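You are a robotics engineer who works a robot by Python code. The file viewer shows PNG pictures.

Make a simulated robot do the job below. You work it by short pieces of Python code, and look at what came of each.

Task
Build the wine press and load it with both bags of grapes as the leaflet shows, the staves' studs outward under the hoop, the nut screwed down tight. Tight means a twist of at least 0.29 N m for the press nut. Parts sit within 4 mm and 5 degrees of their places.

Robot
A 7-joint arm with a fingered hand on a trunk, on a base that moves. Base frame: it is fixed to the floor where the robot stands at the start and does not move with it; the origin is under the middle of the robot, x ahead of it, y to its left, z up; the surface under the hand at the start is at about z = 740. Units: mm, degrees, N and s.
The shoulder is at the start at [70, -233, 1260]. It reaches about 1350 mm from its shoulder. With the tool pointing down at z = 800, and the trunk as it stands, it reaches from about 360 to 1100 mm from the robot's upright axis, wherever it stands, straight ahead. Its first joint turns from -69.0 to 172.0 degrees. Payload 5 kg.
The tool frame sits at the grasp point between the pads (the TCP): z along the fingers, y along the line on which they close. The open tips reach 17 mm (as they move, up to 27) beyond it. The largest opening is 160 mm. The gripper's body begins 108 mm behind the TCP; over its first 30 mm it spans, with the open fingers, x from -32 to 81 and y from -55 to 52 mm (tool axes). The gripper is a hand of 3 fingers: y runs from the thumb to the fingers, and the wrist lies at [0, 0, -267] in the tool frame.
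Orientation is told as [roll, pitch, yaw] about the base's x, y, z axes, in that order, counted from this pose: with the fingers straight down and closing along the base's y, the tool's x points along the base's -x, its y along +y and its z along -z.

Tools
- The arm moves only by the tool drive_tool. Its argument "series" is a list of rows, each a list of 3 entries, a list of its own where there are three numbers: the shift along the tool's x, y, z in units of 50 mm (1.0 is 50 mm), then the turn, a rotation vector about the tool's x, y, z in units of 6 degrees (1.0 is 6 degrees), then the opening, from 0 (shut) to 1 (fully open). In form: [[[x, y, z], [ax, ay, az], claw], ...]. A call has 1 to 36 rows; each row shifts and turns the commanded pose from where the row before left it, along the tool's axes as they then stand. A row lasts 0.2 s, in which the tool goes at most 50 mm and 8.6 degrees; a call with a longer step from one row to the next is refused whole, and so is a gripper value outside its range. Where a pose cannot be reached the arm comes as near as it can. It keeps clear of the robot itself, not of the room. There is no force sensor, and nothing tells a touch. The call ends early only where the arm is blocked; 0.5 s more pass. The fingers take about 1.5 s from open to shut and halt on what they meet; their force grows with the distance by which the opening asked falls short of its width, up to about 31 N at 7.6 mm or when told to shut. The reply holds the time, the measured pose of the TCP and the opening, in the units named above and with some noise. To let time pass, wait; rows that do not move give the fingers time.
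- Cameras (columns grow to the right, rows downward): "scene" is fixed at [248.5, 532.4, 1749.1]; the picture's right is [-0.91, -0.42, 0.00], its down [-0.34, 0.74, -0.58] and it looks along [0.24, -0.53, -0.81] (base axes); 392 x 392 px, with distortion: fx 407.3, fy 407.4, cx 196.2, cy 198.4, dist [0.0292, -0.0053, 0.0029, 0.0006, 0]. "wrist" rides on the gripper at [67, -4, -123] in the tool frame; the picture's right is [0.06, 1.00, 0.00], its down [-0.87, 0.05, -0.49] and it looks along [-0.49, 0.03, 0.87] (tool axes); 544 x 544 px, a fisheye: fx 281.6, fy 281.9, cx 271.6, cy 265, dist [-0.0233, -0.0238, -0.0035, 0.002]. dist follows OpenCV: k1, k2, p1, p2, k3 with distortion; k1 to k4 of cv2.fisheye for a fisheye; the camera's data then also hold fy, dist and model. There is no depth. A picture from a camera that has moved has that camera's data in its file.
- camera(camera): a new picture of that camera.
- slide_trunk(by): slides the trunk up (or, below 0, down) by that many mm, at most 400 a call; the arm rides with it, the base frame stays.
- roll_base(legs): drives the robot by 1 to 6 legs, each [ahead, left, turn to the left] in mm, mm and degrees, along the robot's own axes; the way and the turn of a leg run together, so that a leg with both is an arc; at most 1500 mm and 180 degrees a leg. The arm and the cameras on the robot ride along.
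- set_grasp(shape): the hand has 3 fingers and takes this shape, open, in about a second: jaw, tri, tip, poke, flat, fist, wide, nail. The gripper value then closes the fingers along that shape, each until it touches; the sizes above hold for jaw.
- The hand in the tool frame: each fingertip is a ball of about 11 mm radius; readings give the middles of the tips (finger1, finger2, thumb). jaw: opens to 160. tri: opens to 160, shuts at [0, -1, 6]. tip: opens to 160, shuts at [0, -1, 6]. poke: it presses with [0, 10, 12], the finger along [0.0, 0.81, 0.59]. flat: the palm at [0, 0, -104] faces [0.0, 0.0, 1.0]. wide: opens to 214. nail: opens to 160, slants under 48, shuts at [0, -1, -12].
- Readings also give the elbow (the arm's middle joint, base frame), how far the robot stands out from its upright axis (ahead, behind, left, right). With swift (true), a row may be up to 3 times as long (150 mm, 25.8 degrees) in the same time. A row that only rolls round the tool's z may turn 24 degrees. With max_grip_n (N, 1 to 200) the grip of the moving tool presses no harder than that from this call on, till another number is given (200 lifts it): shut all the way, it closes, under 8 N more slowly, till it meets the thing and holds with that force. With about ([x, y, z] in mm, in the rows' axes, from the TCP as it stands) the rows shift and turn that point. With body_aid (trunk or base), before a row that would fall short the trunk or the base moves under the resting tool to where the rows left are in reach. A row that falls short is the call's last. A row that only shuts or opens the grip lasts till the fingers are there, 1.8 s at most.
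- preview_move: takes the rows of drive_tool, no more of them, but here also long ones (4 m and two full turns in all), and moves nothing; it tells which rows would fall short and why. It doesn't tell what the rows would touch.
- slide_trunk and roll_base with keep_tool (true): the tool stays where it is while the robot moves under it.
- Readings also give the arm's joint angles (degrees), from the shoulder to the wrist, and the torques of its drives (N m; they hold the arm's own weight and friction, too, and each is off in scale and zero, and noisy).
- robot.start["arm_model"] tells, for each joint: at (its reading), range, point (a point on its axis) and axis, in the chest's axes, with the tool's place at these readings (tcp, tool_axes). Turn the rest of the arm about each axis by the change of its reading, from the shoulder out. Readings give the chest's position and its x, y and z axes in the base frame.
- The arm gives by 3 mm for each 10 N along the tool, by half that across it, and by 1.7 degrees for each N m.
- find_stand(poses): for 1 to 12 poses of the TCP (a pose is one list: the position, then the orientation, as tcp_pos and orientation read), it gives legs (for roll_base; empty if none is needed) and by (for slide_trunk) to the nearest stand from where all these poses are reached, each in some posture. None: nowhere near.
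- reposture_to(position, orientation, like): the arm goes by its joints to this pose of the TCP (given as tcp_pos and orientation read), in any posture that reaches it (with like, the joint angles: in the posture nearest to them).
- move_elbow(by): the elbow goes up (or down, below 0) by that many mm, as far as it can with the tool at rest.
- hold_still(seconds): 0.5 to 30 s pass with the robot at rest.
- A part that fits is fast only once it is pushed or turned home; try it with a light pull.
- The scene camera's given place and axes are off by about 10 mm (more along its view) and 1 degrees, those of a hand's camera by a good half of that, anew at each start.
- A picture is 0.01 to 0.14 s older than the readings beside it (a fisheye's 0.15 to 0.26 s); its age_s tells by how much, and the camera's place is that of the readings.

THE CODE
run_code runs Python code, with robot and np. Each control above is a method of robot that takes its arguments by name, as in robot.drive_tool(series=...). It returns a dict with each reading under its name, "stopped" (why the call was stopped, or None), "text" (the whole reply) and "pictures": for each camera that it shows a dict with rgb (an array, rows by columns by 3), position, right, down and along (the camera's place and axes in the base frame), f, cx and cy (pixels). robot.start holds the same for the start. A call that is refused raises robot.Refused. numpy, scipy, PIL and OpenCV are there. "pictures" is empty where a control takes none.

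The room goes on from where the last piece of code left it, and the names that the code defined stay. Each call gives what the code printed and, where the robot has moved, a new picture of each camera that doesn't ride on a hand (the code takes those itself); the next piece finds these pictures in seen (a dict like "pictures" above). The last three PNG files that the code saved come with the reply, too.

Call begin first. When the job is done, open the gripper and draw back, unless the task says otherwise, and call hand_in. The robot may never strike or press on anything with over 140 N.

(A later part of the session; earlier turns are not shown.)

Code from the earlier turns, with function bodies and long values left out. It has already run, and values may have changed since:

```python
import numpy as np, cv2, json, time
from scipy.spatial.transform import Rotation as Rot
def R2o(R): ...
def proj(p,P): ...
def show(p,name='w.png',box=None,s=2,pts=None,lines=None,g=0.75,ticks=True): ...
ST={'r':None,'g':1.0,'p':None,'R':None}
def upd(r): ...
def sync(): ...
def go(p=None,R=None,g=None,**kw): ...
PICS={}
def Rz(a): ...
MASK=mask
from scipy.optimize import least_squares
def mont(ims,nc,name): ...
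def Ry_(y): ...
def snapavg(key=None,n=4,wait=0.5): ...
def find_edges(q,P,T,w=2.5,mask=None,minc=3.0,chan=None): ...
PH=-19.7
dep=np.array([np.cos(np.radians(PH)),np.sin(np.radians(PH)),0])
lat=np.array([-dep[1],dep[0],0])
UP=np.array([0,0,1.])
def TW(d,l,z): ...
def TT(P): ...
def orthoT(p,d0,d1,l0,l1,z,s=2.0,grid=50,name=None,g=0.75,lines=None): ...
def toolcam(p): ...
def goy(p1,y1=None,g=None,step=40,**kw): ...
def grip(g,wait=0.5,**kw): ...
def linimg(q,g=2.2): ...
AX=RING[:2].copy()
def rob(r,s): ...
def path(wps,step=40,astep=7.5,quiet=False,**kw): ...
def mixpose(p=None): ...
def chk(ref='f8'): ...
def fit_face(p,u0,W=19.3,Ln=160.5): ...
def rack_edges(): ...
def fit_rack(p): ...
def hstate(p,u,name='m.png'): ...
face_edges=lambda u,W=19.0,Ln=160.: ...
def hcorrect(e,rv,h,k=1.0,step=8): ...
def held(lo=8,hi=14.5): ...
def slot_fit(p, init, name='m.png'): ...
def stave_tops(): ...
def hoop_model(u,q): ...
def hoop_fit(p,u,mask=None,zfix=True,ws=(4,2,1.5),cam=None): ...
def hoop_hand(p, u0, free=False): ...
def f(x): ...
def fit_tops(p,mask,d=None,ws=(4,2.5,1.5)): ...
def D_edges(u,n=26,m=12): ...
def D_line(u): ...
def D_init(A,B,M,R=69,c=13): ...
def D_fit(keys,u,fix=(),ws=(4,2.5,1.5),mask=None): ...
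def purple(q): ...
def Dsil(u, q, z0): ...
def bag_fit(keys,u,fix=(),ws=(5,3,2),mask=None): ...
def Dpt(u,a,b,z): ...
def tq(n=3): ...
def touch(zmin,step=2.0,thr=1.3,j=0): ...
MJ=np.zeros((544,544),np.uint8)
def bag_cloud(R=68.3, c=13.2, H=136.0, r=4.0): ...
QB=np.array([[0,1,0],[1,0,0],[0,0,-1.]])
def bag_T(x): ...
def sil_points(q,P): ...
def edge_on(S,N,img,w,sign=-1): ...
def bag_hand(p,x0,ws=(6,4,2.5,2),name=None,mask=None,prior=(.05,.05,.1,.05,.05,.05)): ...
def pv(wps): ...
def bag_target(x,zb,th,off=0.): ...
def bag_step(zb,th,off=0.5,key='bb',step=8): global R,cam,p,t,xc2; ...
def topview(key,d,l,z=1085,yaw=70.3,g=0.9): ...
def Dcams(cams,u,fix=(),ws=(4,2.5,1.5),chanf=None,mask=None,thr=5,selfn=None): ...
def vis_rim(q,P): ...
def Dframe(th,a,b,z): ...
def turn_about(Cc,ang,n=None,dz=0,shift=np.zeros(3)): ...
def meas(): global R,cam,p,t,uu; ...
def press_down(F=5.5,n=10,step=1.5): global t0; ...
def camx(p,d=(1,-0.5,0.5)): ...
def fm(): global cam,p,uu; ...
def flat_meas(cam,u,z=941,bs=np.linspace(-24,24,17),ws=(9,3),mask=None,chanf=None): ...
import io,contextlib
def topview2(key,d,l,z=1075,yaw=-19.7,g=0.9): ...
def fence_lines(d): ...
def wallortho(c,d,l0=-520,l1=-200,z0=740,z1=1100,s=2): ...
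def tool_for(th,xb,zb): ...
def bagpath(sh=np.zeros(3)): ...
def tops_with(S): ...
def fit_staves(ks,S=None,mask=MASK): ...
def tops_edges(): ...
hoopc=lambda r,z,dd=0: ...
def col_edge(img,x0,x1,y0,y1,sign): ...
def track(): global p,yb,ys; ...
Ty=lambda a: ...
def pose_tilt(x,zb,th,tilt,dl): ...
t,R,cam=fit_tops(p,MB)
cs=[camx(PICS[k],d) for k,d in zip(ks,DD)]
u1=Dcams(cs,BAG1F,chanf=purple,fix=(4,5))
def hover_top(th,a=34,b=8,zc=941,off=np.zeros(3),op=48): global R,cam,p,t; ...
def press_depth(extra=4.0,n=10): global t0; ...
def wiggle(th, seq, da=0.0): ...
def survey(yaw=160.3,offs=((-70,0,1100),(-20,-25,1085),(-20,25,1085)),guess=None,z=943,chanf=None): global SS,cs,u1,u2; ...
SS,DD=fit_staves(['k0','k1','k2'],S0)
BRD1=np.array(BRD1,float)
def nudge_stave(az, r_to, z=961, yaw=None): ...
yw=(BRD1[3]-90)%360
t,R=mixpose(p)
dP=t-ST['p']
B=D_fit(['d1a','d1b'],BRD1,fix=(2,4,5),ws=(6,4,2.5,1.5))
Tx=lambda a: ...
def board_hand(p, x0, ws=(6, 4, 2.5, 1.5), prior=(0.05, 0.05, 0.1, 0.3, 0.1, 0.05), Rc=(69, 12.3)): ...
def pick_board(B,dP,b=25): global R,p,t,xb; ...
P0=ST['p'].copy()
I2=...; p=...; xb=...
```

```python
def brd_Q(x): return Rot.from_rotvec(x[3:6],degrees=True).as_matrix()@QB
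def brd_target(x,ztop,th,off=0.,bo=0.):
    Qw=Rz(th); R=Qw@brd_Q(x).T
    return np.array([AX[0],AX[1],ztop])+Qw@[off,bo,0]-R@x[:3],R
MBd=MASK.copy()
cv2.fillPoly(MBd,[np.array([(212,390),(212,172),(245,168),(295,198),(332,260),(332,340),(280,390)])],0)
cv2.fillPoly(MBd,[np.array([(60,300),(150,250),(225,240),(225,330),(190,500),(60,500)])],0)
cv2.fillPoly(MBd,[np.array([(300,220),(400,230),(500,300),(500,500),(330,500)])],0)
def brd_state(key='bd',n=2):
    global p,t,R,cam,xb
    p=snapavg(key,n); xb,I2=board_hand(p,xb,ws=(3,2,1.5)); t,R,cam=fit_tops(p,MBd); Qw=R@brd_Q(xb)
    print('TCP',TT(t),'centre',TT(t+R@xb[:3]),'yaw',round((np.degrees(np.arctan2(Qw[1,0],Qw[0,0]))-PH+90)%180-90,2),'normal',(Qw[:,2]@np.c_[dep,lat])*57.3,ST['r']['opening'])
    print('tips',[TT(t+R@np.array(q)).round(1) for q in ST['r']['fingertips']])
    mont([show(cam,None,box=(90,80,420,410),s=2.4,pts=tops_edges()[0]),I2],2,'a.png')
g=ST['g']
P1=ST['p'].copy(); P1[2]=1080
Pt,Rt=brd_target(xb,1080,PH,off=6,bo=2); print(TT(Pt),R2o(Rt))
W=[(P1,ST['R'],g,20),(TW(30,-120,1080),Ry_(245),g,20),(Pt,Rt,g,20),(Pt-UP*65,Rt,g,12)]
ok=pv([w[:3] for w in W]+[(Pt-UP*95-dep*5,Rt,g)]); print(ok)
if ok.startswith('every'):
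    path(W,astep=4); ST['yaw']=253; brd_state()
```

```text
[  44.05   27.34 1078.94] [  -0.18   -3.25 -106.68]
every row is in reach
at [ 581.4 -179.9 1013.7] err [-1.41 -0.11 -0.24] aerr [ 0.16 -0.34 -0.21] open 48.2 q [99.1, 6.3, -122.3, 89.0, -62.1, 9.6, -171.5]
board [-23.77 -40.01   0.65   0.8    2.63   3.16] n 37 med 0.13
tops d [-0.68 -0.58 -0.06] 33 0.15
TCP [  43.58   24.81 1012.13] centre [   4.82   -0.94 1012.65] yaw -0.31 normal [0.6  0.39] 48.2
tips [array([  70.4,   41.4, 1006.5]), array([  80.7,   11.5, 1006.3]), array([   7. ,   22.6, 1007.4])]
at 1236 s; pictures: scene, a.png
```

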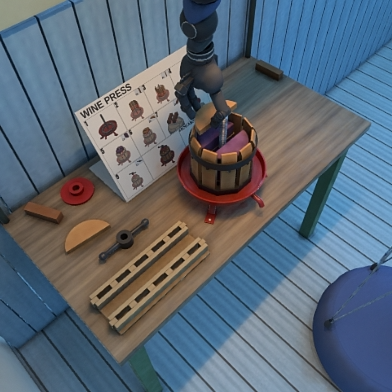

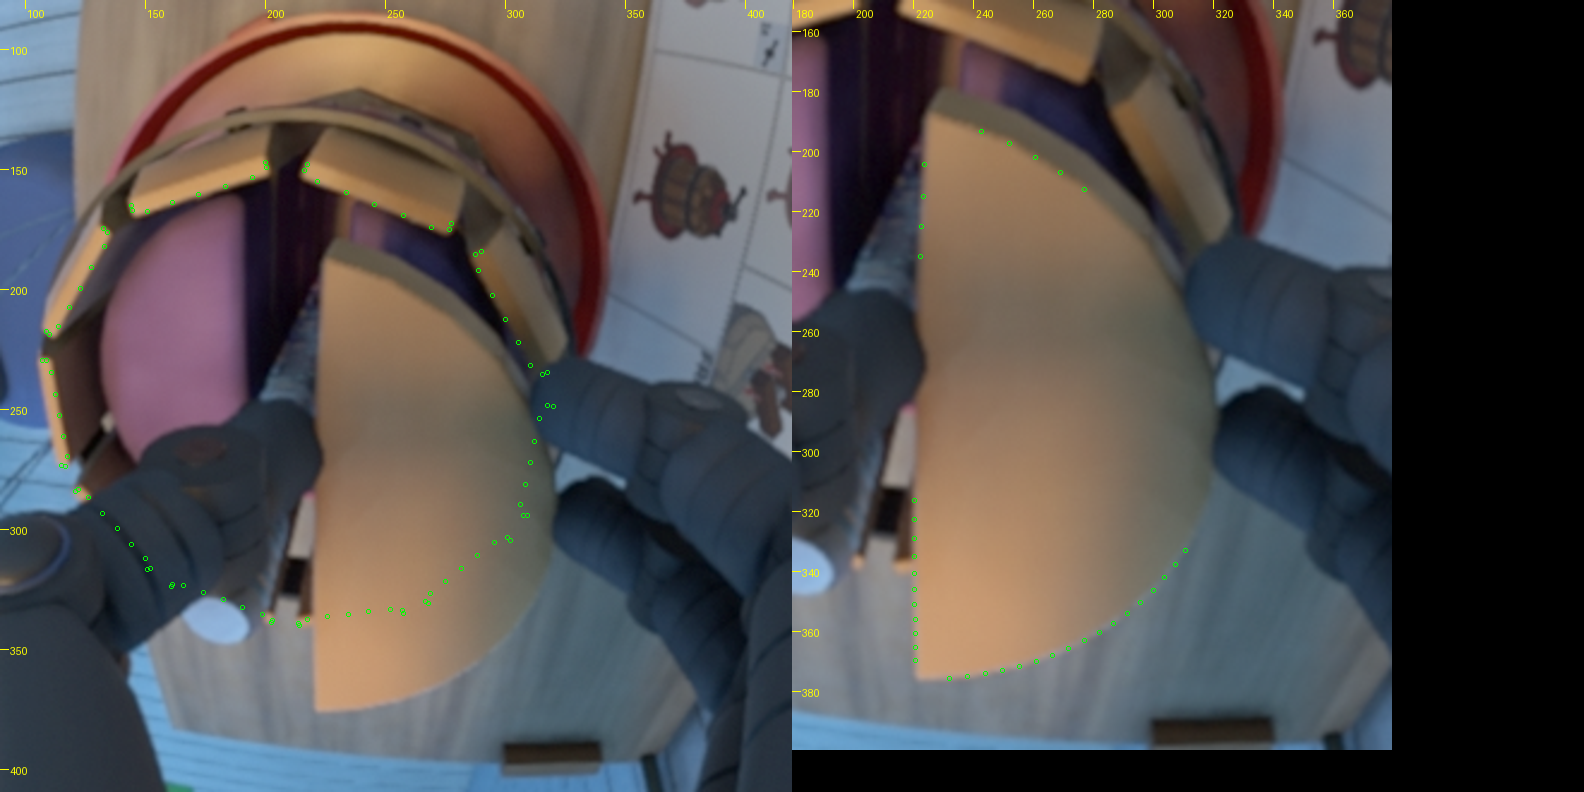

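```python
def brd_step(ztop,th,off=0.7,bo=0.5):
    dP=t-ST['p']; dR=R@ST['R'].T
    Pt,Rt=brd_target(xb,ztop,th,off,bo); Pc=Pt-dP; P0=Pc.copy(); P0[2]=ST['p'][2]
    path([(P0,dR.T@Rt,ST['g'],3),(Pc,dR.T@Rt,ST['g'],5)],astep=2); brd_state(); print(ST['r']['joint torques'])
print(ST['r']['joint torques'])
brd_step(996,PH)
brd_step(989.5,PH)
```

```text
[38.31, 1.43, 21.17, 0.16, -0.38, 0.45, -0.45]
at [ 579.8 -177.   995.9] err [ 0.44 -0.2  -1.97] aerr [ 0.19 -0.01  0.1 ] open 48.2 q [98.0, 6.1, -122.7, 88.8, -61.1, 8.2, -171.7]
board [-25.06 -40.47   3.39   0.71   0.89   2.91] n 37 med 0.16
tops d [ 0.04 -0.87  0.34] 25 0.12
TCP [ 40.29  26.58 995.95] centre [  1.42  -1.   993.44] yaw 0.5 normal [0.15 1.81] 48.2
tips [array([ 67. ,  43.5, 990.5]), array([ 77.6,  13.7, 990.2]), array([  3.7,  24.1, 991. ])]
[38.31, 1.02, 21.19, 0.41, -0.51, 0.5, -0.48]
at [ 579.4 -176.3  993.3] err [ 0.14 -0.66 -1.6 ] aerr [-0.13 -0.06 -0.19] open 48.2 q [97.6, 7.0, -122.4, 89.6, -59.9, 6.8, -170.9]
board [-24.84 -40.48   3.47   0.19   0.96   2.94] n 38 med 0.17
tops d [ 0.33 -1.78  0.37] 23 0.11
TCP [ 40.16  27.42 993.04] centre [  0.9    0.71 989.52] yaw -0.34 normal [-0.58  0.1 ] 48.2
tips [array([ 67.1,  44.1, 988.2]), array([ 77.3,  14.2, 987.1]), array([  3.6,  25.6, 987.9])]
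[38.09, 0.33, 21.32, 0.14, -0.42, 0.55, -0.52]
at 1239 s; pictures: scene, a.png
```

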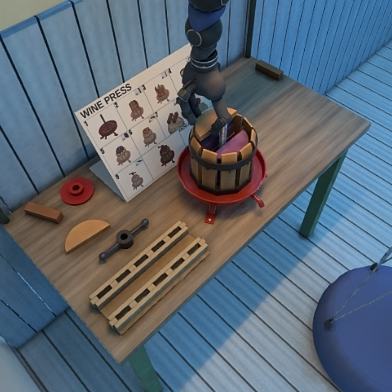

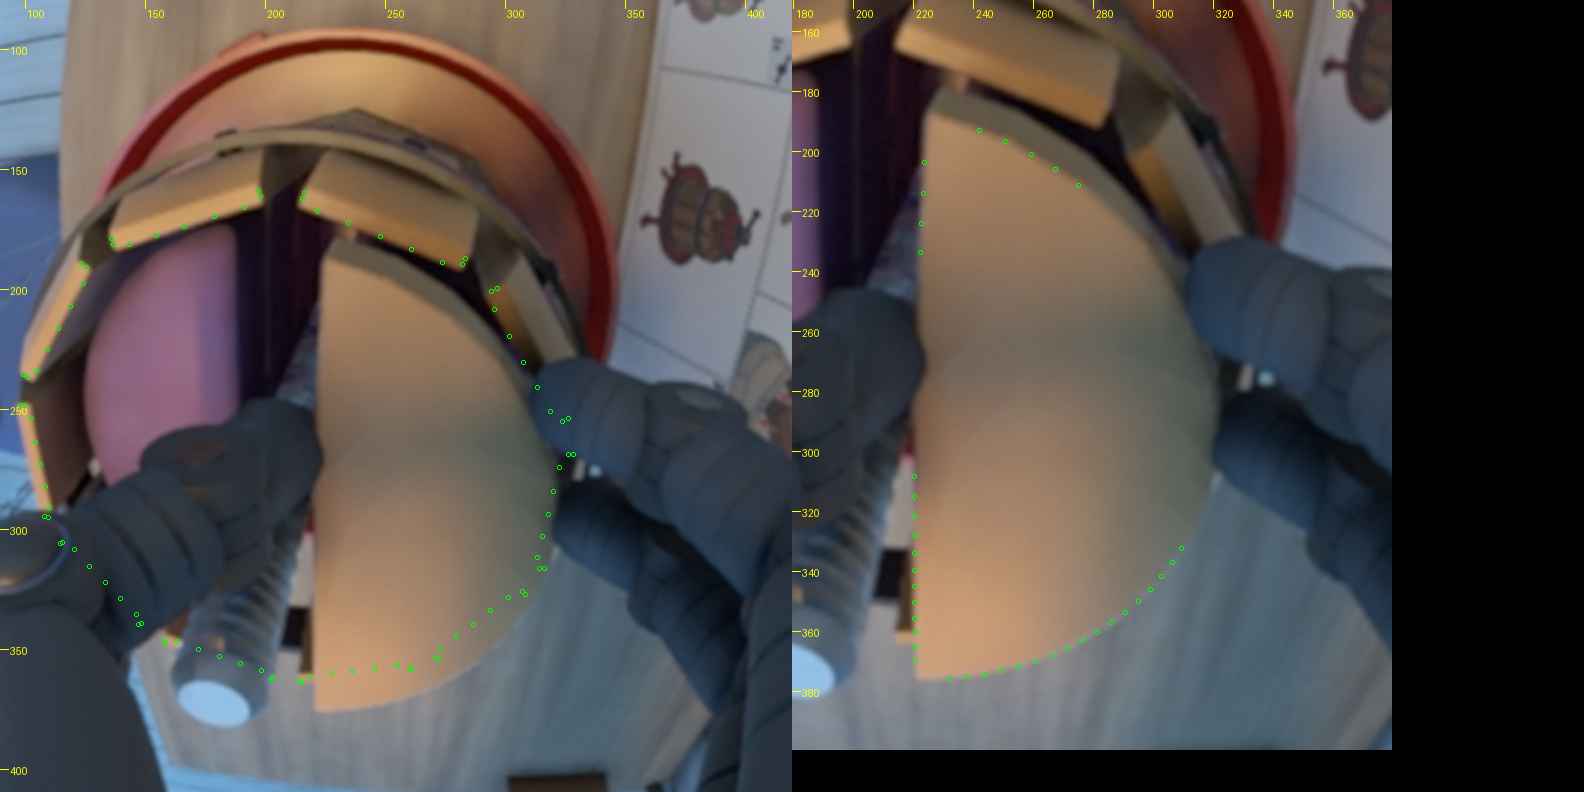

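```python
go(ST['p']-UP*3.5,step=2)
grip(68/160)
p=snapavg('bd2',2); t,R,cam=fit_tops(p,MBd)
ub=np.array([AX[0],AX[1],961,PH,69,12.3])
I0=show(cam,None,box=(90,80,420,410),s=2.0,lines=[D_line(ub)])
go(ST['p']+lat*4+UP*6,step=4,quiet=True); go(ST['p']+UP*100,step=20,quiet=True)
def survey2(us,yaw=250.3,offs=((-70,0,1100),(-25,-25,1085),(-25,25,1085)),z=961,chans=None,fixs=(4,5),ws=(6,4,2.5,1.5),selfn=None):
    global SS,cs
    ks=[]
    for i,(x,y,zz) in enumerate(offs):
        P=np.array([AX[0],AX[1],0])+Ry_(yaw)@[x,y,0]; P[2]=zz
        goy(P,yaw,g=0.9,quiet=True); snapavg(f'k{i}',3,wait=0.8); ks.append(f'k{i}')
    SS,DD=fit_staves(ks,SS); cs=[camx(PICS[k],d) for k,d in zip(ks,DD)]
    us=[Dcams(cs,u,chanf=(chans[i] if chans else None),fix=fixs,ws=ws,selfn=selfn) for i,u in enumerate(us)]
    return us,[orthoT(c,-100,100,-100,100,z,s=3.2,grid=20,lines=[[TT(q) for q in D_line(u)] for u in us]) for c in cs]
(ub,),ims=survey2([ub])
mont([I0]+ims[:2],3,'a.png')
```

```text
at [ 578.5 -176.8  989.5] err [-0.76 -1.16 -1.9 ] aerr [-0.13 -0.06 -0.19] open 48.2 q [97.3, 7.0, -122.5, 89.5, -59.8, 6.6, -171.0]
open 67.8 [[14.8, 43.6, 6.3], [-15.0, 45.1, 6.4], [-0.4, -45.9, 5.4]] None
tops d [ 0.44 -1.38 -0.09] 20 0.08
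az [72, 36, 0, -36, -72, -108, -144, -180, 144, 108]
dr [-0.  -0.3 -0.6 -1.1 -1.3 -1.1 -1.2 -0.6 -0.2 -0. ]
dt [ 0.2  0.5  0.6  0.2  0.1 -0.2 -0.7 -0.7 -0.1 -0.4]
[[ 0.9  0.1 -1.3]
 [ 1.1 -0.7 -1.6]
 [-0.1  1.1 -0.7]] 0.09
D [ -1.04   1.13 960.87] th 4.39 R,c [69.  12.3] med 0.17 [38, 34, 37]
at 1252 s; pictures: scene, a.png
```

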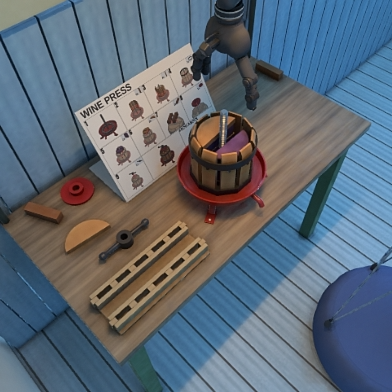

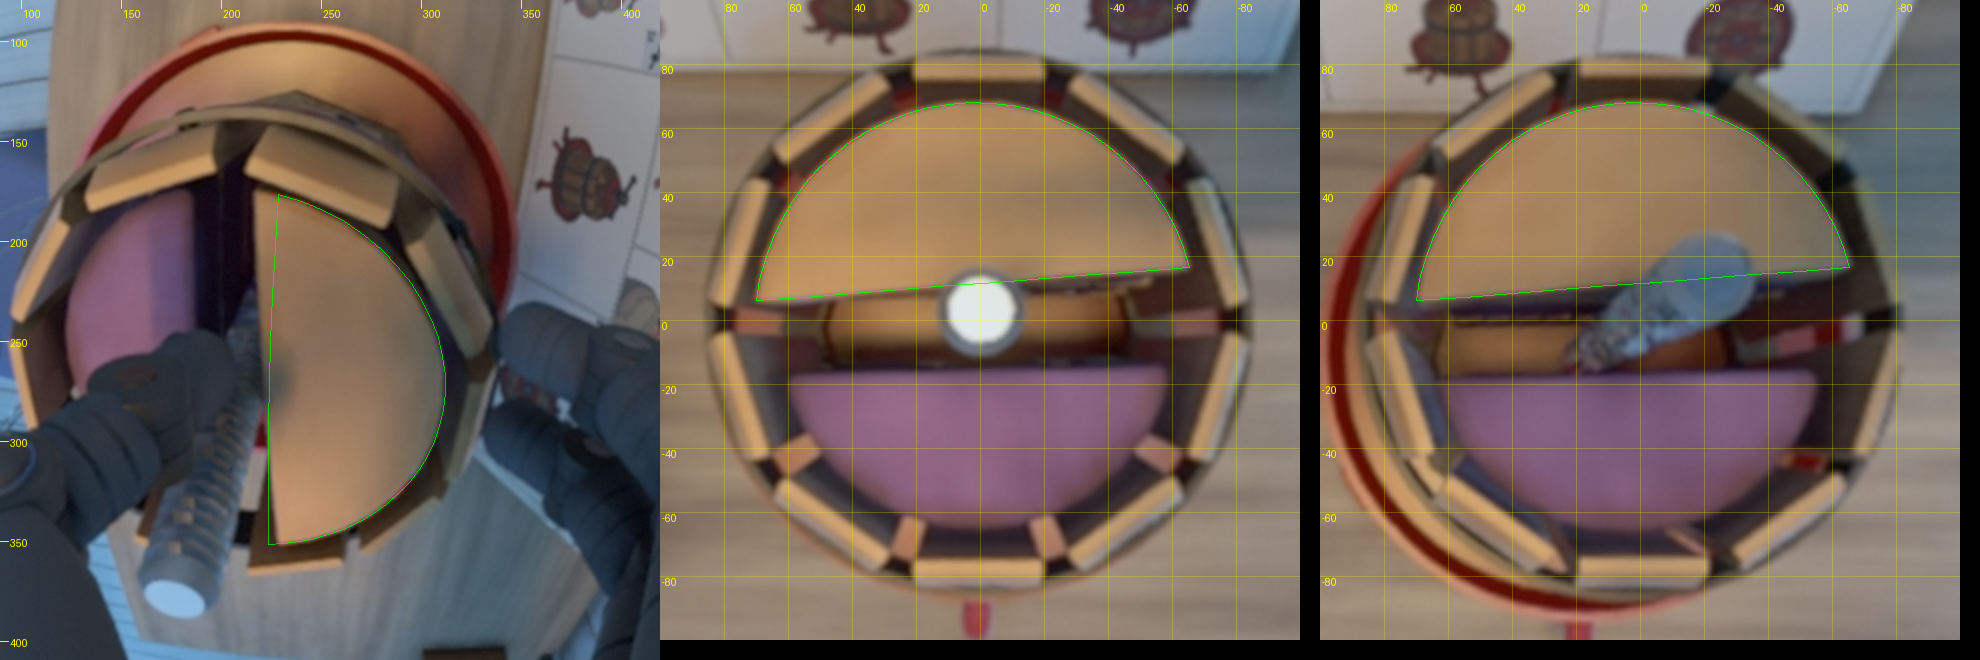

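```python
MJ2=MASK.copy()
cv2.fillPoly(MJ2,[np.array([(60,300),(135,245),(200,238),(222,250),(222,300),(200,335),(185,500),(60,500)])],0)
cv2.fillPoly(MJ2,[np.array([(322,222),(400,230),(500,300),(500,500),(335,500),(312,310)])],0)
th=ub[3]
hover_top(th,a=34,b=9.5,zc=961,op=56); ST0=ST['p'].copy()
def bmeas(u,key='bm'):
    global p,t,R,cam
    p=snapavg(key,2); t,R,cam=fit_tops(p,MJ2); return Dcams([cam],u,fix=(2,4,5),ws=(5,3,1.5),mask=MJ2)
uu=bmeas(ub)
t0=tq(2)
for i in range(12):
    go(ST['p']-UP*1.0,quiet=True); dt=tq(1)-t0
    if dt[2]<-1.0 or dt[0]<-1.2: break
print(ST['p'][2],dt.round(2))
go(ST['p']-UP*1.0,quiet=True); print((tq(1)-t0).round(2))
uu=bmeas(uu)
show(cam,'a.png',box=(90,100,450,460),s=2.4,pts=tops_edges()[0],lines=[D_line(uu)])
```

```text
tops d [ 0.22 -0.59  1.46] 38 0.19
tops d [0.07 0.15 0.75] 35 0.18
[ 48.87 -28.43 981.09]
[ 18.67 -27.39 981.12]
[ 33.87  49.47 979.54]
tops d [0.17 0.25 0.6 ] 32 0.21
D [ -2.68   0.79 960.87] th 4.01 R,c [69.  12.3] med 0.2 [16]
979.2411162230084 [-1.34  0.57 -1.39  0.05  0.01 -0.15  0.01]
[-1.12  0.3  -1.64 -0.09 -0.11 -0.05  0.05]
tops d [0.21 0.6  1.28] 29 0.2
D [ -2.19   0.84 960.87] th 4.75 R,c [69.  12.3] med 0.08 [12]
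at 1268 s; pictures: scene, a.png
```

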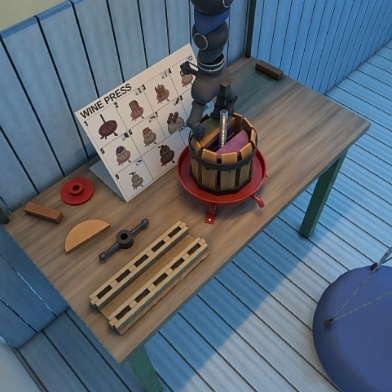

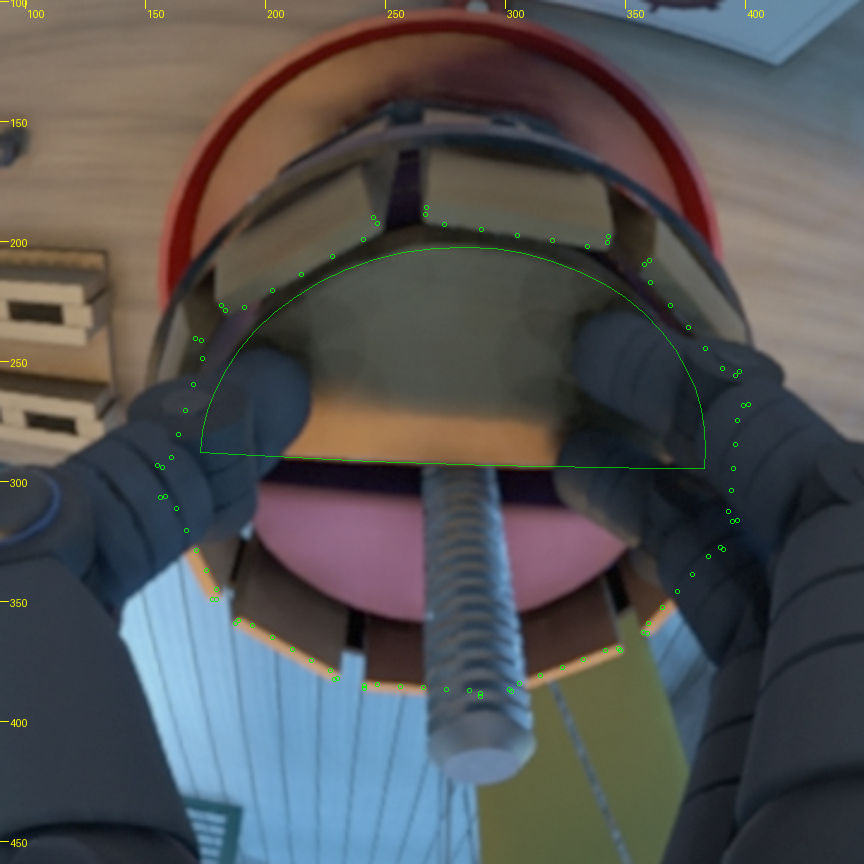

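```python
go(ST['p']-UP*1.0,quiet=True)
Cc=np.array(AX[:2])-(t-ST['p'])[:2]
for i in range(5):
    sh=Rz(th)@[0.4,-0.7,0]
    with contextlib.redirect_stdout(io.StringIO()): turn_about(Cc,-1.5,n=2,shift=sh)
    Cc=Cc+sh[:2]; uu=bmeas(uu); print((np.array(ST['r']['joint torques'])-t0).round(2))
    if (uu[3]-PH+90)%180-90<0.7: break
show(cam,'a.png',box=(90,100,450,460),s=2.4,pts=tops_edges()[0],lines=[D_line(uu)])
```

```text
tops d [ 0.28 -0.14  0.96] 33 0.16
D [ -2.03   1.34 960.87] th 2.6 R,c [68.99 12.3 ] med 0.08 [12]
[-2.52  0.46 -4.13 -0.28 -0.33 -0.22  0.12]
tops d [-0.44  0.88  1.68] 32 0.28
D [ -1.49   0.92 960.87] th 3.41 R,c [68.99 12.3 ] med 0.11 [13]
[-2.53  0.74 -3.95 -0.09 -0.78 -0.05  0.02]
tops d [-0.43  0.03  1.53] 32 0.22
D [ -1.5    1.26 960.87] th 2.45 R,c [68.99 12.3 ] med 0.07 [11]
[-2.48  0.66 -4.23  0.01 -1.01 -0.07  0.06]
tops d [0.79 0.58 0.84] 33 0.17
D [ -1.41   1.71 960.87] th 1.51 R,c [68.99 12.3 ] med 0.06 [13]
[-2.28  0.88 -3.46  0.18 -0.58 -0.1   0.05]
tops d [0.35 0.11 1.87] 32 0.19
D [ -0.96   2.86 960.87] th 1.61 R,c [68.99 12.31] med 0.05 [12]
[-2.8   1.16 -4.92  0.29 -1.18 -0.04  0.09]
at 1275 s; pictures: scene, a.png
```

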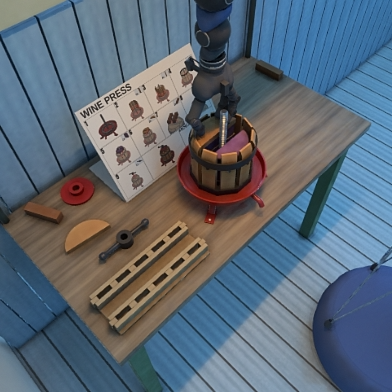

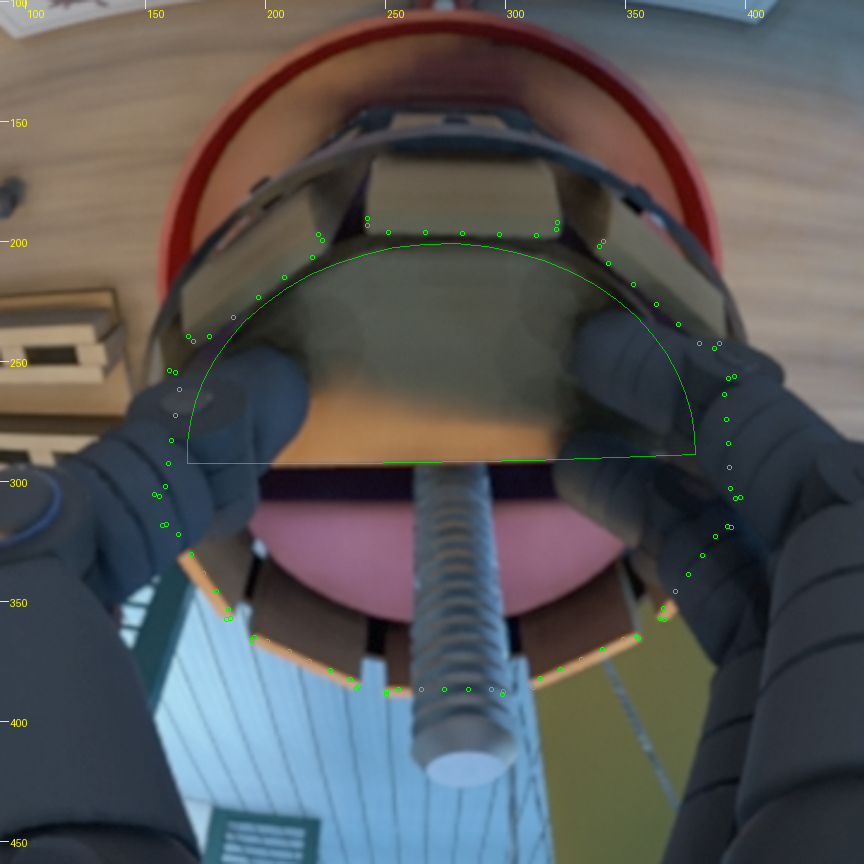

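```python
go(ST['p']+UP*8,step=3,quiet=True); go(ST['p']+UP*110,step=25,quiet=True)
(ub,),ims=survey2([uu],yaw=160.3); print('centroid',TT(Dpt(ub,36,0,0)))
mont(ims[:3],3,'a.png')
```

```text
az [72, 36, 0, -36, -72, -108, -144, -180, 144, 108]
dr [-0.4 -0.5 -0.5 -0.6 -0.7 -0.9 -1.6 -1.3 -0.9 -0.6]
dt [-0.2 -0.1 -0.1 -0.2  0.4  0.4 -0.1 -0.4 -0.2 -0.8]
[[ 2.  -0.6 -1.5]
 [ 0.5 -0.7 -1.2]
 [ 0.7 -0.9 -1. ]] 0.1
D [  0.01   1.06 961.15] th 1.85 R,c [68.99 12.31] med 0.18 [38, 37, 38]
centroid [35.99  2.22  0.  ]
at 1283 s; pictures: scene, a.png
```

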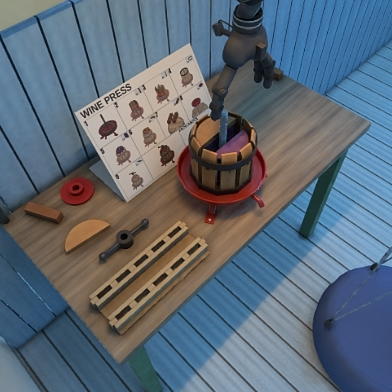

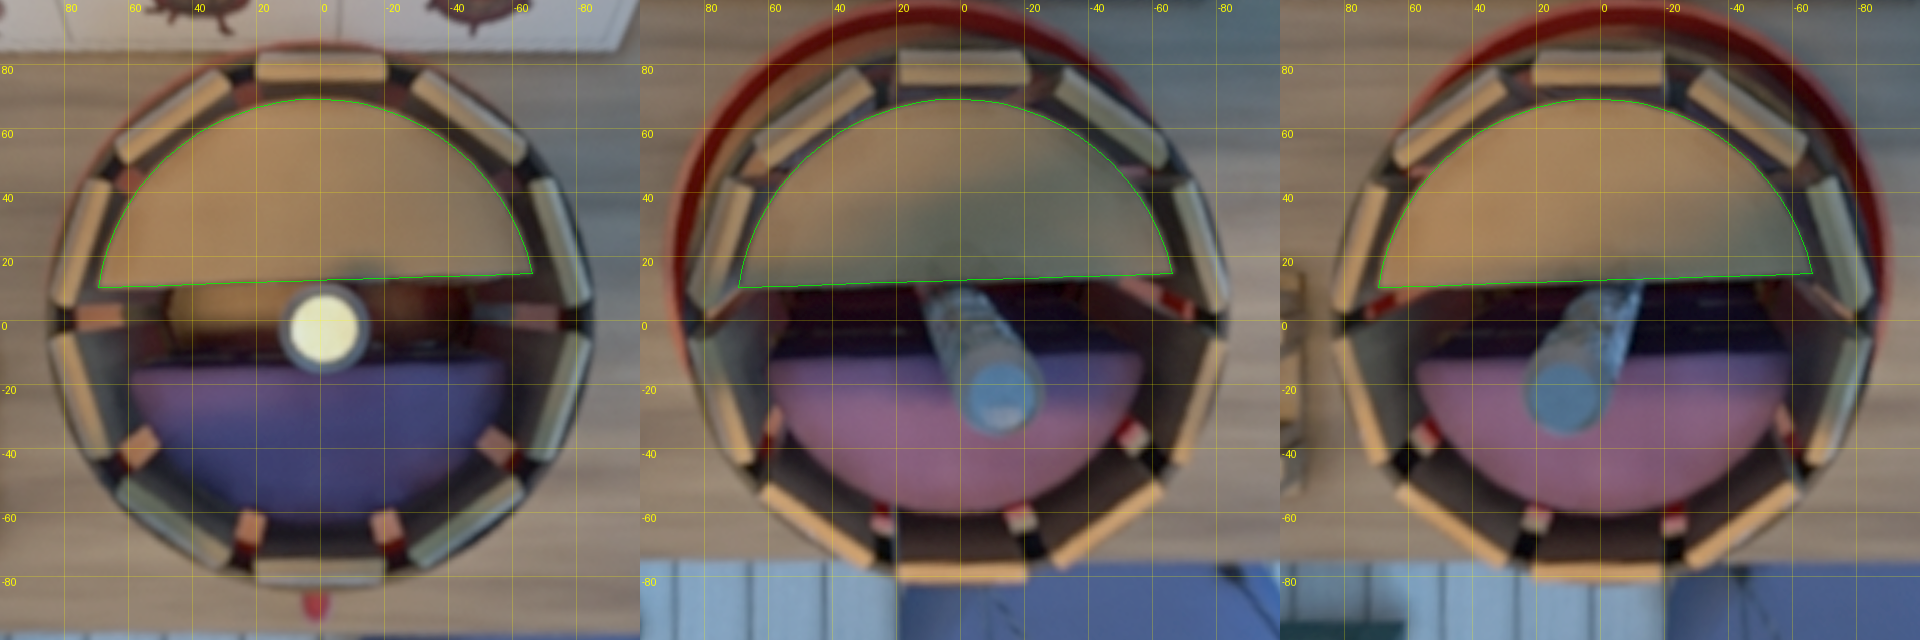

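```python
def board_stroke(u,ang,db,da=0.,b0=9.5,extra=2.0,n=4):
    global t0,uu,ST0
    th=u[3]; hover_top(th,a=34,b=b0,zc=961,op=56); ST0=ST['p'].copy(); t0=tq(2)
    for i in range(12):
        go(ST['p']-UP*1.0,quiet=True); dt=tq(1)-t0
        if dt[2]<-1.0 or dt[0]<-1.2: break
    go(ST['p']-UP*extra,quiet=True); print(ST['p'][2],(tq(1)-t0).round(2))
    uu=bmeas(u); Cc=np.array(AX[:2])-(t-ST['p'])[:2]
    for i in range(n):
        sh=Rz(th)@[da/n,db/n,0]
        with contextlib.redirect_stdout(io.StringIO()): turn_about(Cc,ang/n,n=2,shift=sh)
        Cc=Cc+sh[:2]; uu=bmeas(uu)
    go(ST['p']+UP*8,step=3,quiet=True); go(ST['p']+UP*110,step=25,quiet=True)
board_stroke(ub,-4,-4.5)
(ub,),ims=survey2([uu],yaw=160.3); print('centroid',TT(Dpt(ub,36,0,0)))
u1=Dcams(cs,u1,chanf=purple,fix=(4,5))
mont(ims[:2],2,'a.png')
```

```text
tops d [ 0.51 -0.33  0.27] 38 0.19
tops d [ 0.22 -0.85  1.23] 33 0.13
[ 49.72 -29.74 980.08]
[ 19.82 -28.24 980.05]
[ 34.41  49.55 978.72]
976.4523495882323 [-3.34  0.   -4.07  0.34 -0.24  0.06  0.01]
tops d [-0.31 -0.48  1.42] 32 0.22
D [ -1.22   2.65 961.15] th 1.29 R,c [68.99 12.31] med 0.2 [11]
tops d [ 0.72 -0.83  0.24] 32 0.21
D [ -1.09   1.89 961.15] th 0.93 R,c [68.99 12.31] med 0.11 [13]
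tops d [ 0.25 -0.6   1.5 ] 32 0.22
D [ -1.18   0.3  961.15] th -0.21 R,c [68.99 12.31] med 0.09 [12]
tops d [0.04 0.18 1.13] 33 0.16
D [ -0.79  -0.8  961.15] th 1.29 R,c [68.99 12.31] med 0.12 [12]
tops d [ 0.01 -0.61  0.94] 33 0.19
D [ -0.42  -0.97 961.15] th 1.02 R,c [68.99 12.31] med 0.07 [13]
az [72, 36, 0, -36, -72, -108, -144, -180, 144, 108]
dr [-0.5 -0.5 -0.3 -0.6 -0.7 -1.1 -1.7 -1.6 -1.1 -0.8]
dt [-0.3  0.  -0.2 -0.1  0.5  0.6  0.1 -0.3 -0.2 -0.8]
[[ 1.4 -0.8 -1.6]
 [ 1.3 -0.3 -0.9]
 [ 1.2 -0.8 -1.4]] 0.11
D [  0.01   0.26 961.01] th 1.33 R,c [68.98 12.31] med 0.18 [38, 37, 38]
centroid [36.   1.1  0. ]
D [ -1.16   0.64 942.87] th 1.31 R,c [68.29 13.19] med 0.28 [29, 30, 32]
at 1313 s; pictures: scene, a.png
```

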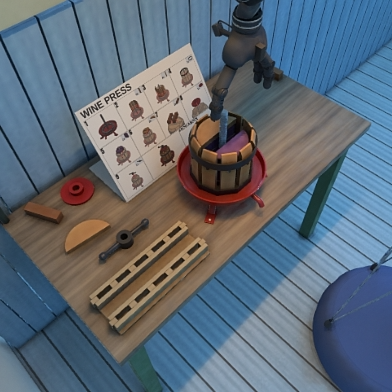

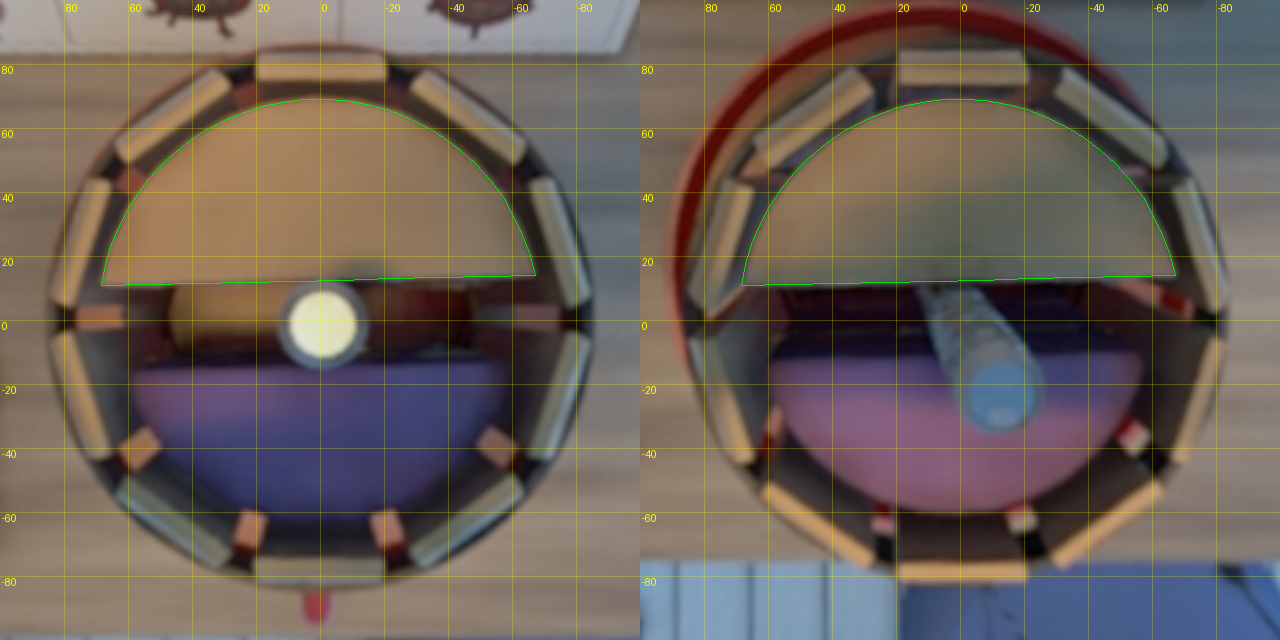

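```python
BRD1F=ub.copy(); BAG1F=u1.copy()
goy(TW(0,40,1120),70,g=0.9,quiet=True)
x,y,hd=ST['r']['robot x, y, heading']; v=Rz(-hd)@[-50-x,45-y,0]; print(v)
r=upd(robot.roll_base(legs=[[float(v[0]),float(v[1]),0]],keep_tool=True)); print(r['stopped'],r['robot x, y, heading'],r['joint angles'],r['tcp_pos'],r['orientation'],r['chest position'])
sync(); ST['yaw']=r['orientation'][2]
for name,w in {'brd':[(TW(100,300,1100),Ry_(70),.9),(TW(150,400,900),Ry_(70),.9),(TW(150,400,760),Ry_(70),.9)],
 'blk':[(TW(100,300,1100),Ry_(70),.9),(TW(150,400,900),Ry_(70),.9),(TW(290,460,900),Ry_(70),.9),(TW(290,460,760),Ry_(70),.9)]}.items(): print(name,pv(w))
```

```text
[132.21 285.56   0.  ]
None [-54.9, 60.6, -0.4] [107.1, 41.7, -117.2, 127.2, -70.2, 0.5, 11.9] [542.6, -143.6, 1118.3] [0.0, -0.1, 70.2] [-45.2, 53.7, 1513.8]
brd every row is in reach
blk would fall short: row 3, 4 (row 3: joint 3 at its end (1 is at the shoulder); short by 10.0 mm and 0.0 degrees; the last pose is in reach with the trunk moved by -100.0 mm; with body_aid the robot looks for a place from which the rows are in reach)
at 1324 s; pictures: scene
```

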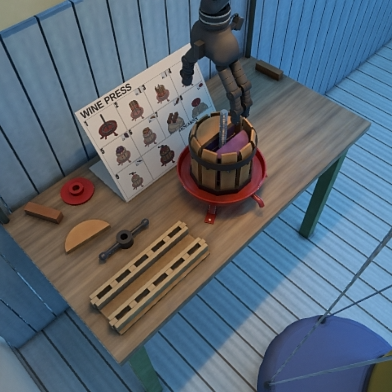

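```python
goy(TW(40,330,1100),70.3,quiet=True)
views=[(90,450,960,70.3),(170,470,930,70.3),(60,400,900,70.3)]
print(pv([(TW(d,l,z),Ry_(y),0.9) for d,l,z,y in views]))
for i,(d,l,z,y) in enumerate(views):
    goy(TW(d,l,z),y); snapavg(f'L{i}',3)
mont([orthoT(camx(PICS[k],(0,0,0)),-20,380,230,560,760,s=2.2) for k in ('L0','L1')],2,'a.png')
```

```text
every row is in reach
at [769.5 204.6 960.5] err [0.95 1.96 0.5 ] aerr [ 0.03  0.09 -0.1 ] open 144.4 q [89.7, -1.0, -117.2, 70.8, -64.1, 8.0, 3.0]
at [850.5 194.6 928.1] err [-0.1  0.1 -1.9] aerr [ 0.06 -0.13 -0.1 ] open 144.4 q [86.3, -6.0, -120.7, 52.2, -62.9, 14.4, -7.8]
at [724.  164.9 900.6] err [ 0.55 -0.78  0.6 ] aerr [ 0.09 -0.35 -0.1 ] open 144.4 q [85.4, 3.9, -117.1, 77.9, -62.2, 0.4, 4.7]
at 1332 s; pictures: scene, a.png
```

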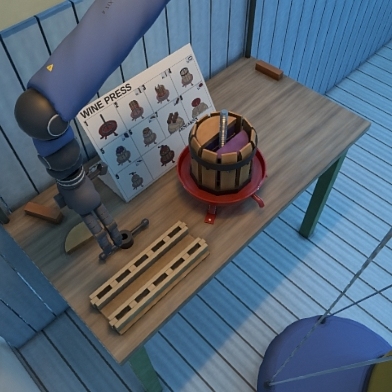

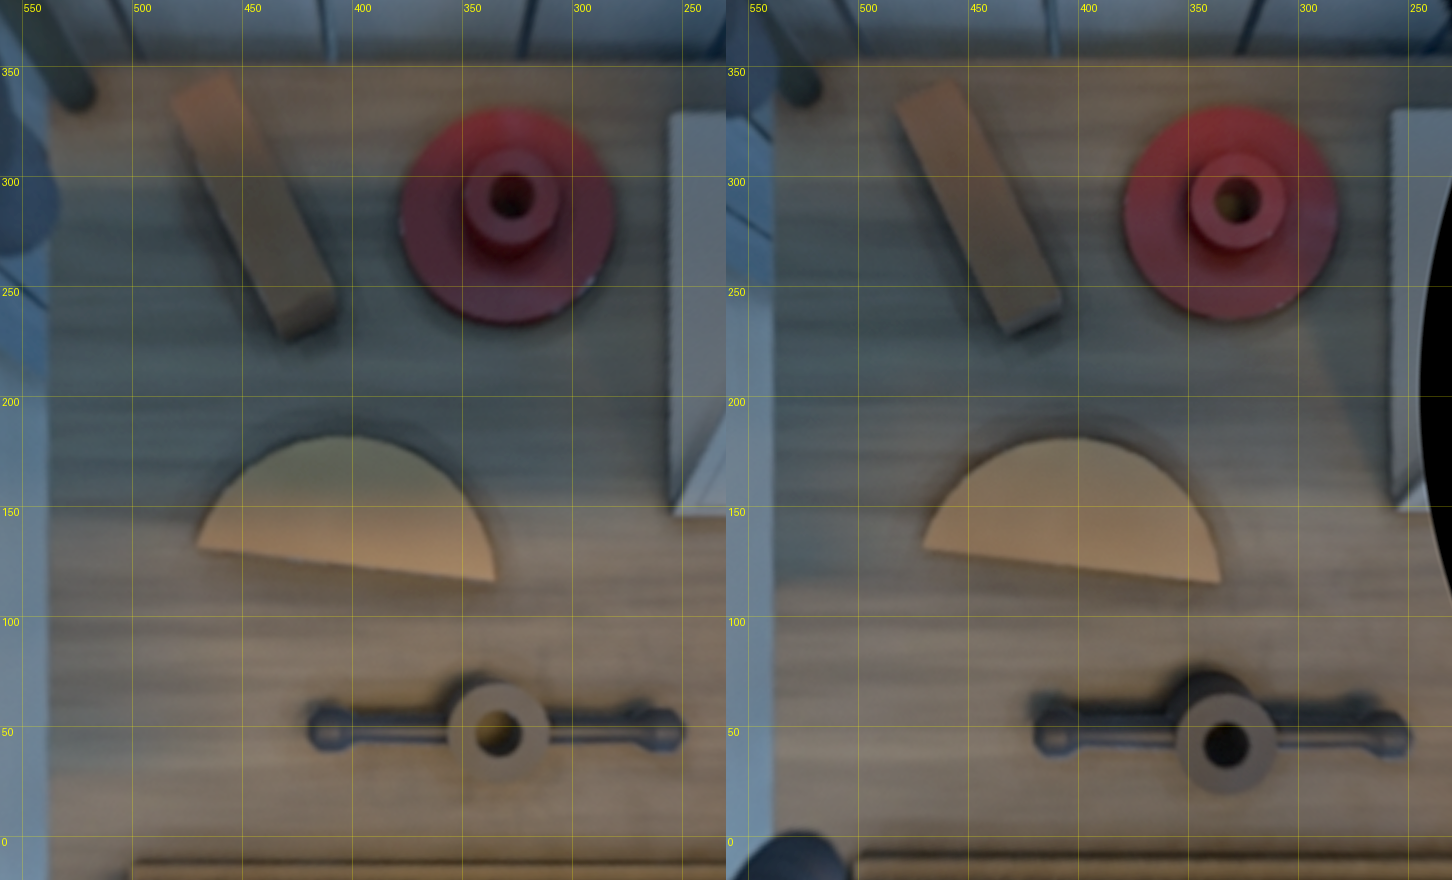

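```python
B2b=D_init(TW(131,471,759.6),TW(116,335,759.6),TW(181,404,759.6),R=69,c=12.3)
B2b=D_fit(['L0','L1','L2'],B2b,fix=(2,4,5))
Pg=Dpt(B2b,40,25,760.3); print(TT(Pg))
y1=(B2b[3]-90)%360
def yawpath(P0,P1,y0,y1,g=0.4):
    n=max(1,int(abs(y1-y0)/60)+1); return [(P0+(P1-P0)*k/n,Ry_(y0+(y1-y0)*k/n),g) for k in range(1,n+1)]
for yy in (y1,y1-360):
    w=yawpath(ST['p'],Pg+UP*120,ST['yaw'],yy)+[(Pg,Ry_(yy),.4),(Pg+UP*60,Ry_(yy),.4)]+yawpath(Pg+UP*60,TW(40,380,900),yy,70.3)
    print(yy,pv(w))
```

```text
D [773.66 152.36 759.6  -26.38  69.01  12.3 ] [111.77 404.38 759.6 ] th-table -6.7 med 0.15 [38, 38, 38]
[154.4  424.56 760.3 ]
243.62409083187845 every row is in reach
-116.37590916812155 every row is in reach
at 1332 s; pictures: scene
```

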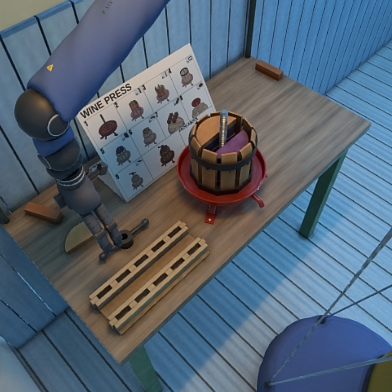

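```python
def box_edges(v,n=7,m=3):
    # v: cx,cy,ztop,theta(long axis),L,W
    cx,cy,z,th,L,W=v; a=np.linspace(-L/2+6,L/2-6,n); b=np.linspace(-W/2+5,W/2-5,m)
    P=np.r_[np.c_[a,0*a+W/2,0*a],np.c_[a,0*a-W/2,0*a],np.c_[0*b+L/2,b,0*b],np.c_[0*b-L/2,b,0*b]]
    T=np.r_[np.tile([1.,0,0],(2*n,1)),np.tile([0,1.,0],(2*m,1))]; Q=Rz(th); return P@Q.T+[cx,cy,z],T@Q.T
def box_line(v,z=None):
    cx,cy,zz,th,L,W=v; c=np.array([[1,1],[1,-1],[-1,-1],[-1,1],[1,1]])*[L/2,W/2]
    P=np.concatenate([np.linspace(c[i],c[i+1],8) for i in range(4)]); return np.c_[P,np.zeros(len(P))]@Rz(th).T+[cx,cy,zz if z is None else z]
def box_fit(cams,v,fix=(),ws=(4,2.5,1.5),mask=None,selfn=None,n=9,m=4):
    v=np.array(v,float); v0=v.copy(); pw=np.array([.01,.01,.05,.01,.03,.05]); pw[list(fix)]=30
    for w in ws:
        EO=[]
        for q in cams:
            P,T=box_edges(v,n,m); e,nn,ok,g=find_edges(q,P,T,w,MASK if mask is None else mask,4,chan=linimg(q))
            if selfn is not None: ok&=selfn(q,P)
            EO.append((e,nn,ok))
        s=least_squares(lambda x:np.r_[np.concatenate([rob(np.sum((proj(q,box_edges(x,n,m)[0])-E[0])*E[1],1)[E[2]],.5) for q,E in zip(cams,EO)]),(x-v0)*pw],v); v=s.x
    print('box',TT(v[:3]).round(2),'th',round((v[3]-PH+90)%180-90,2),'L,W',v[4:].round(2),'med',np.median(np.abs(s.fun)).round(2),[int(e[2].sum()) for e in EO]); return v
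cl=[camx(PICS[k],(0,0,0)) for k in ('L0','L1','L2')]
c=TW(282,446,768)
K2=box_fit(cl[:2],[c[0],c[1],768,PH+26,108,27],ws=(5,3,2,1.5))
mont([show(q,None,box=tuple((np.r_[proj(q,K2[None,:3])[0]-60,proj(q,K2[None,:3])[0]+60]).astype(int)),s=5,lines=[box_line(K2),box_line(K2,740)]) for q in cl],3,'a.png')
print([TT(q).round(0) for q in box_line(K2)[::8]])
```

```text
box [281.15 442.41 773.97] th 25.89 L,W [110.4   29.62] med 0.19 [21, 26]
[array([324., 480., 774.]), array([337., 453., 774.]), array([238., 405., 774.]), array([225., 432., 774.])]
at 1332 s; pictures: a.png
```

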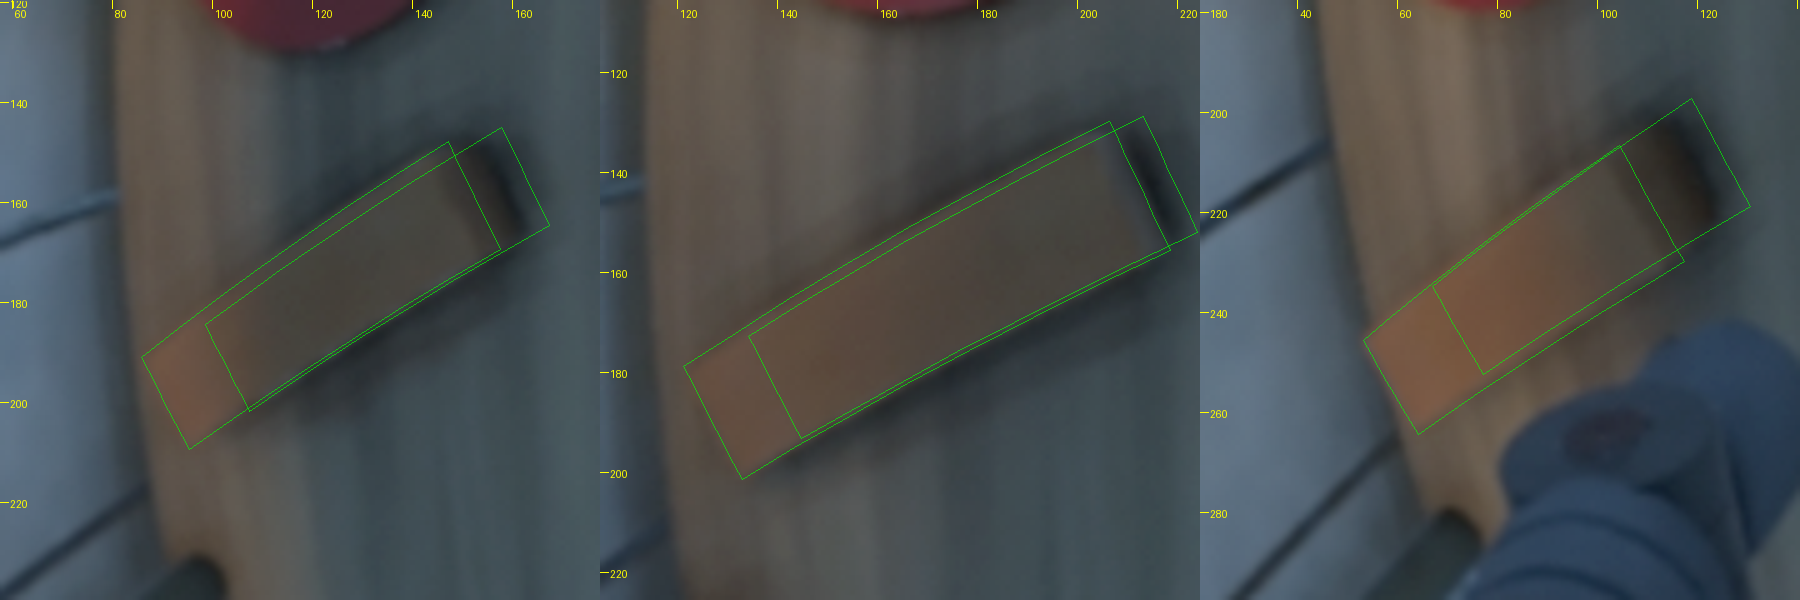

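```python
yw=(B2b[3]-90)%360
robot.drive_tool(series=[[[0,0,0],[0,0,0],ST['g']]],max_grip_n=200)
goy(TW(90,400,960),70.3,quiet=True)
goy(Dpt(B2b,40,-45,900),yw); p=snapavg('d2a',3)
goy(Dpt(B2b,40,-25,830),yw,g=0.5); p=snapavg('d2b',3,wait=1.0); t,R=mixpose(p); dP=t-ST['p']; print(dP)
B=D_fit(['d2a','d2b'],B2b,fix=(2,4,5),mask=MJ)
mont([show(camx(PICS[k],(0,0,0)),None,box=(100,30,480,360),s=2.2,lines=[D_line(B)]) for k in ('d2a','d2b')],2,'a.png')
```

```text
at [789.6  93.1 899.3] err [ 0.1  -1.17 -0.7 ] aerr [ 0.   -0.22  0.18] open 144.4 q [94.3, 0.9, -137.6, 74.5, -44.4, 15.1, -166.1]
at [801.  111.2 832.7] err [ 2.61 -0.99  2.7 ] aerr [ 0.   -0.22 -0.12] open 101.6 q [88.1, -2.7, -139.5, 65.4, -42.7, 16.1, -167.8]
[ 1.18 -1.    1.06]
D [773.43 152.02 759.6  -26.54  69.01  12.29] [111.66 403.99 759.6 ] th-table -6.8 med 0.16 [38, 38]
at 1341 s; pictures: scene, a.png
```

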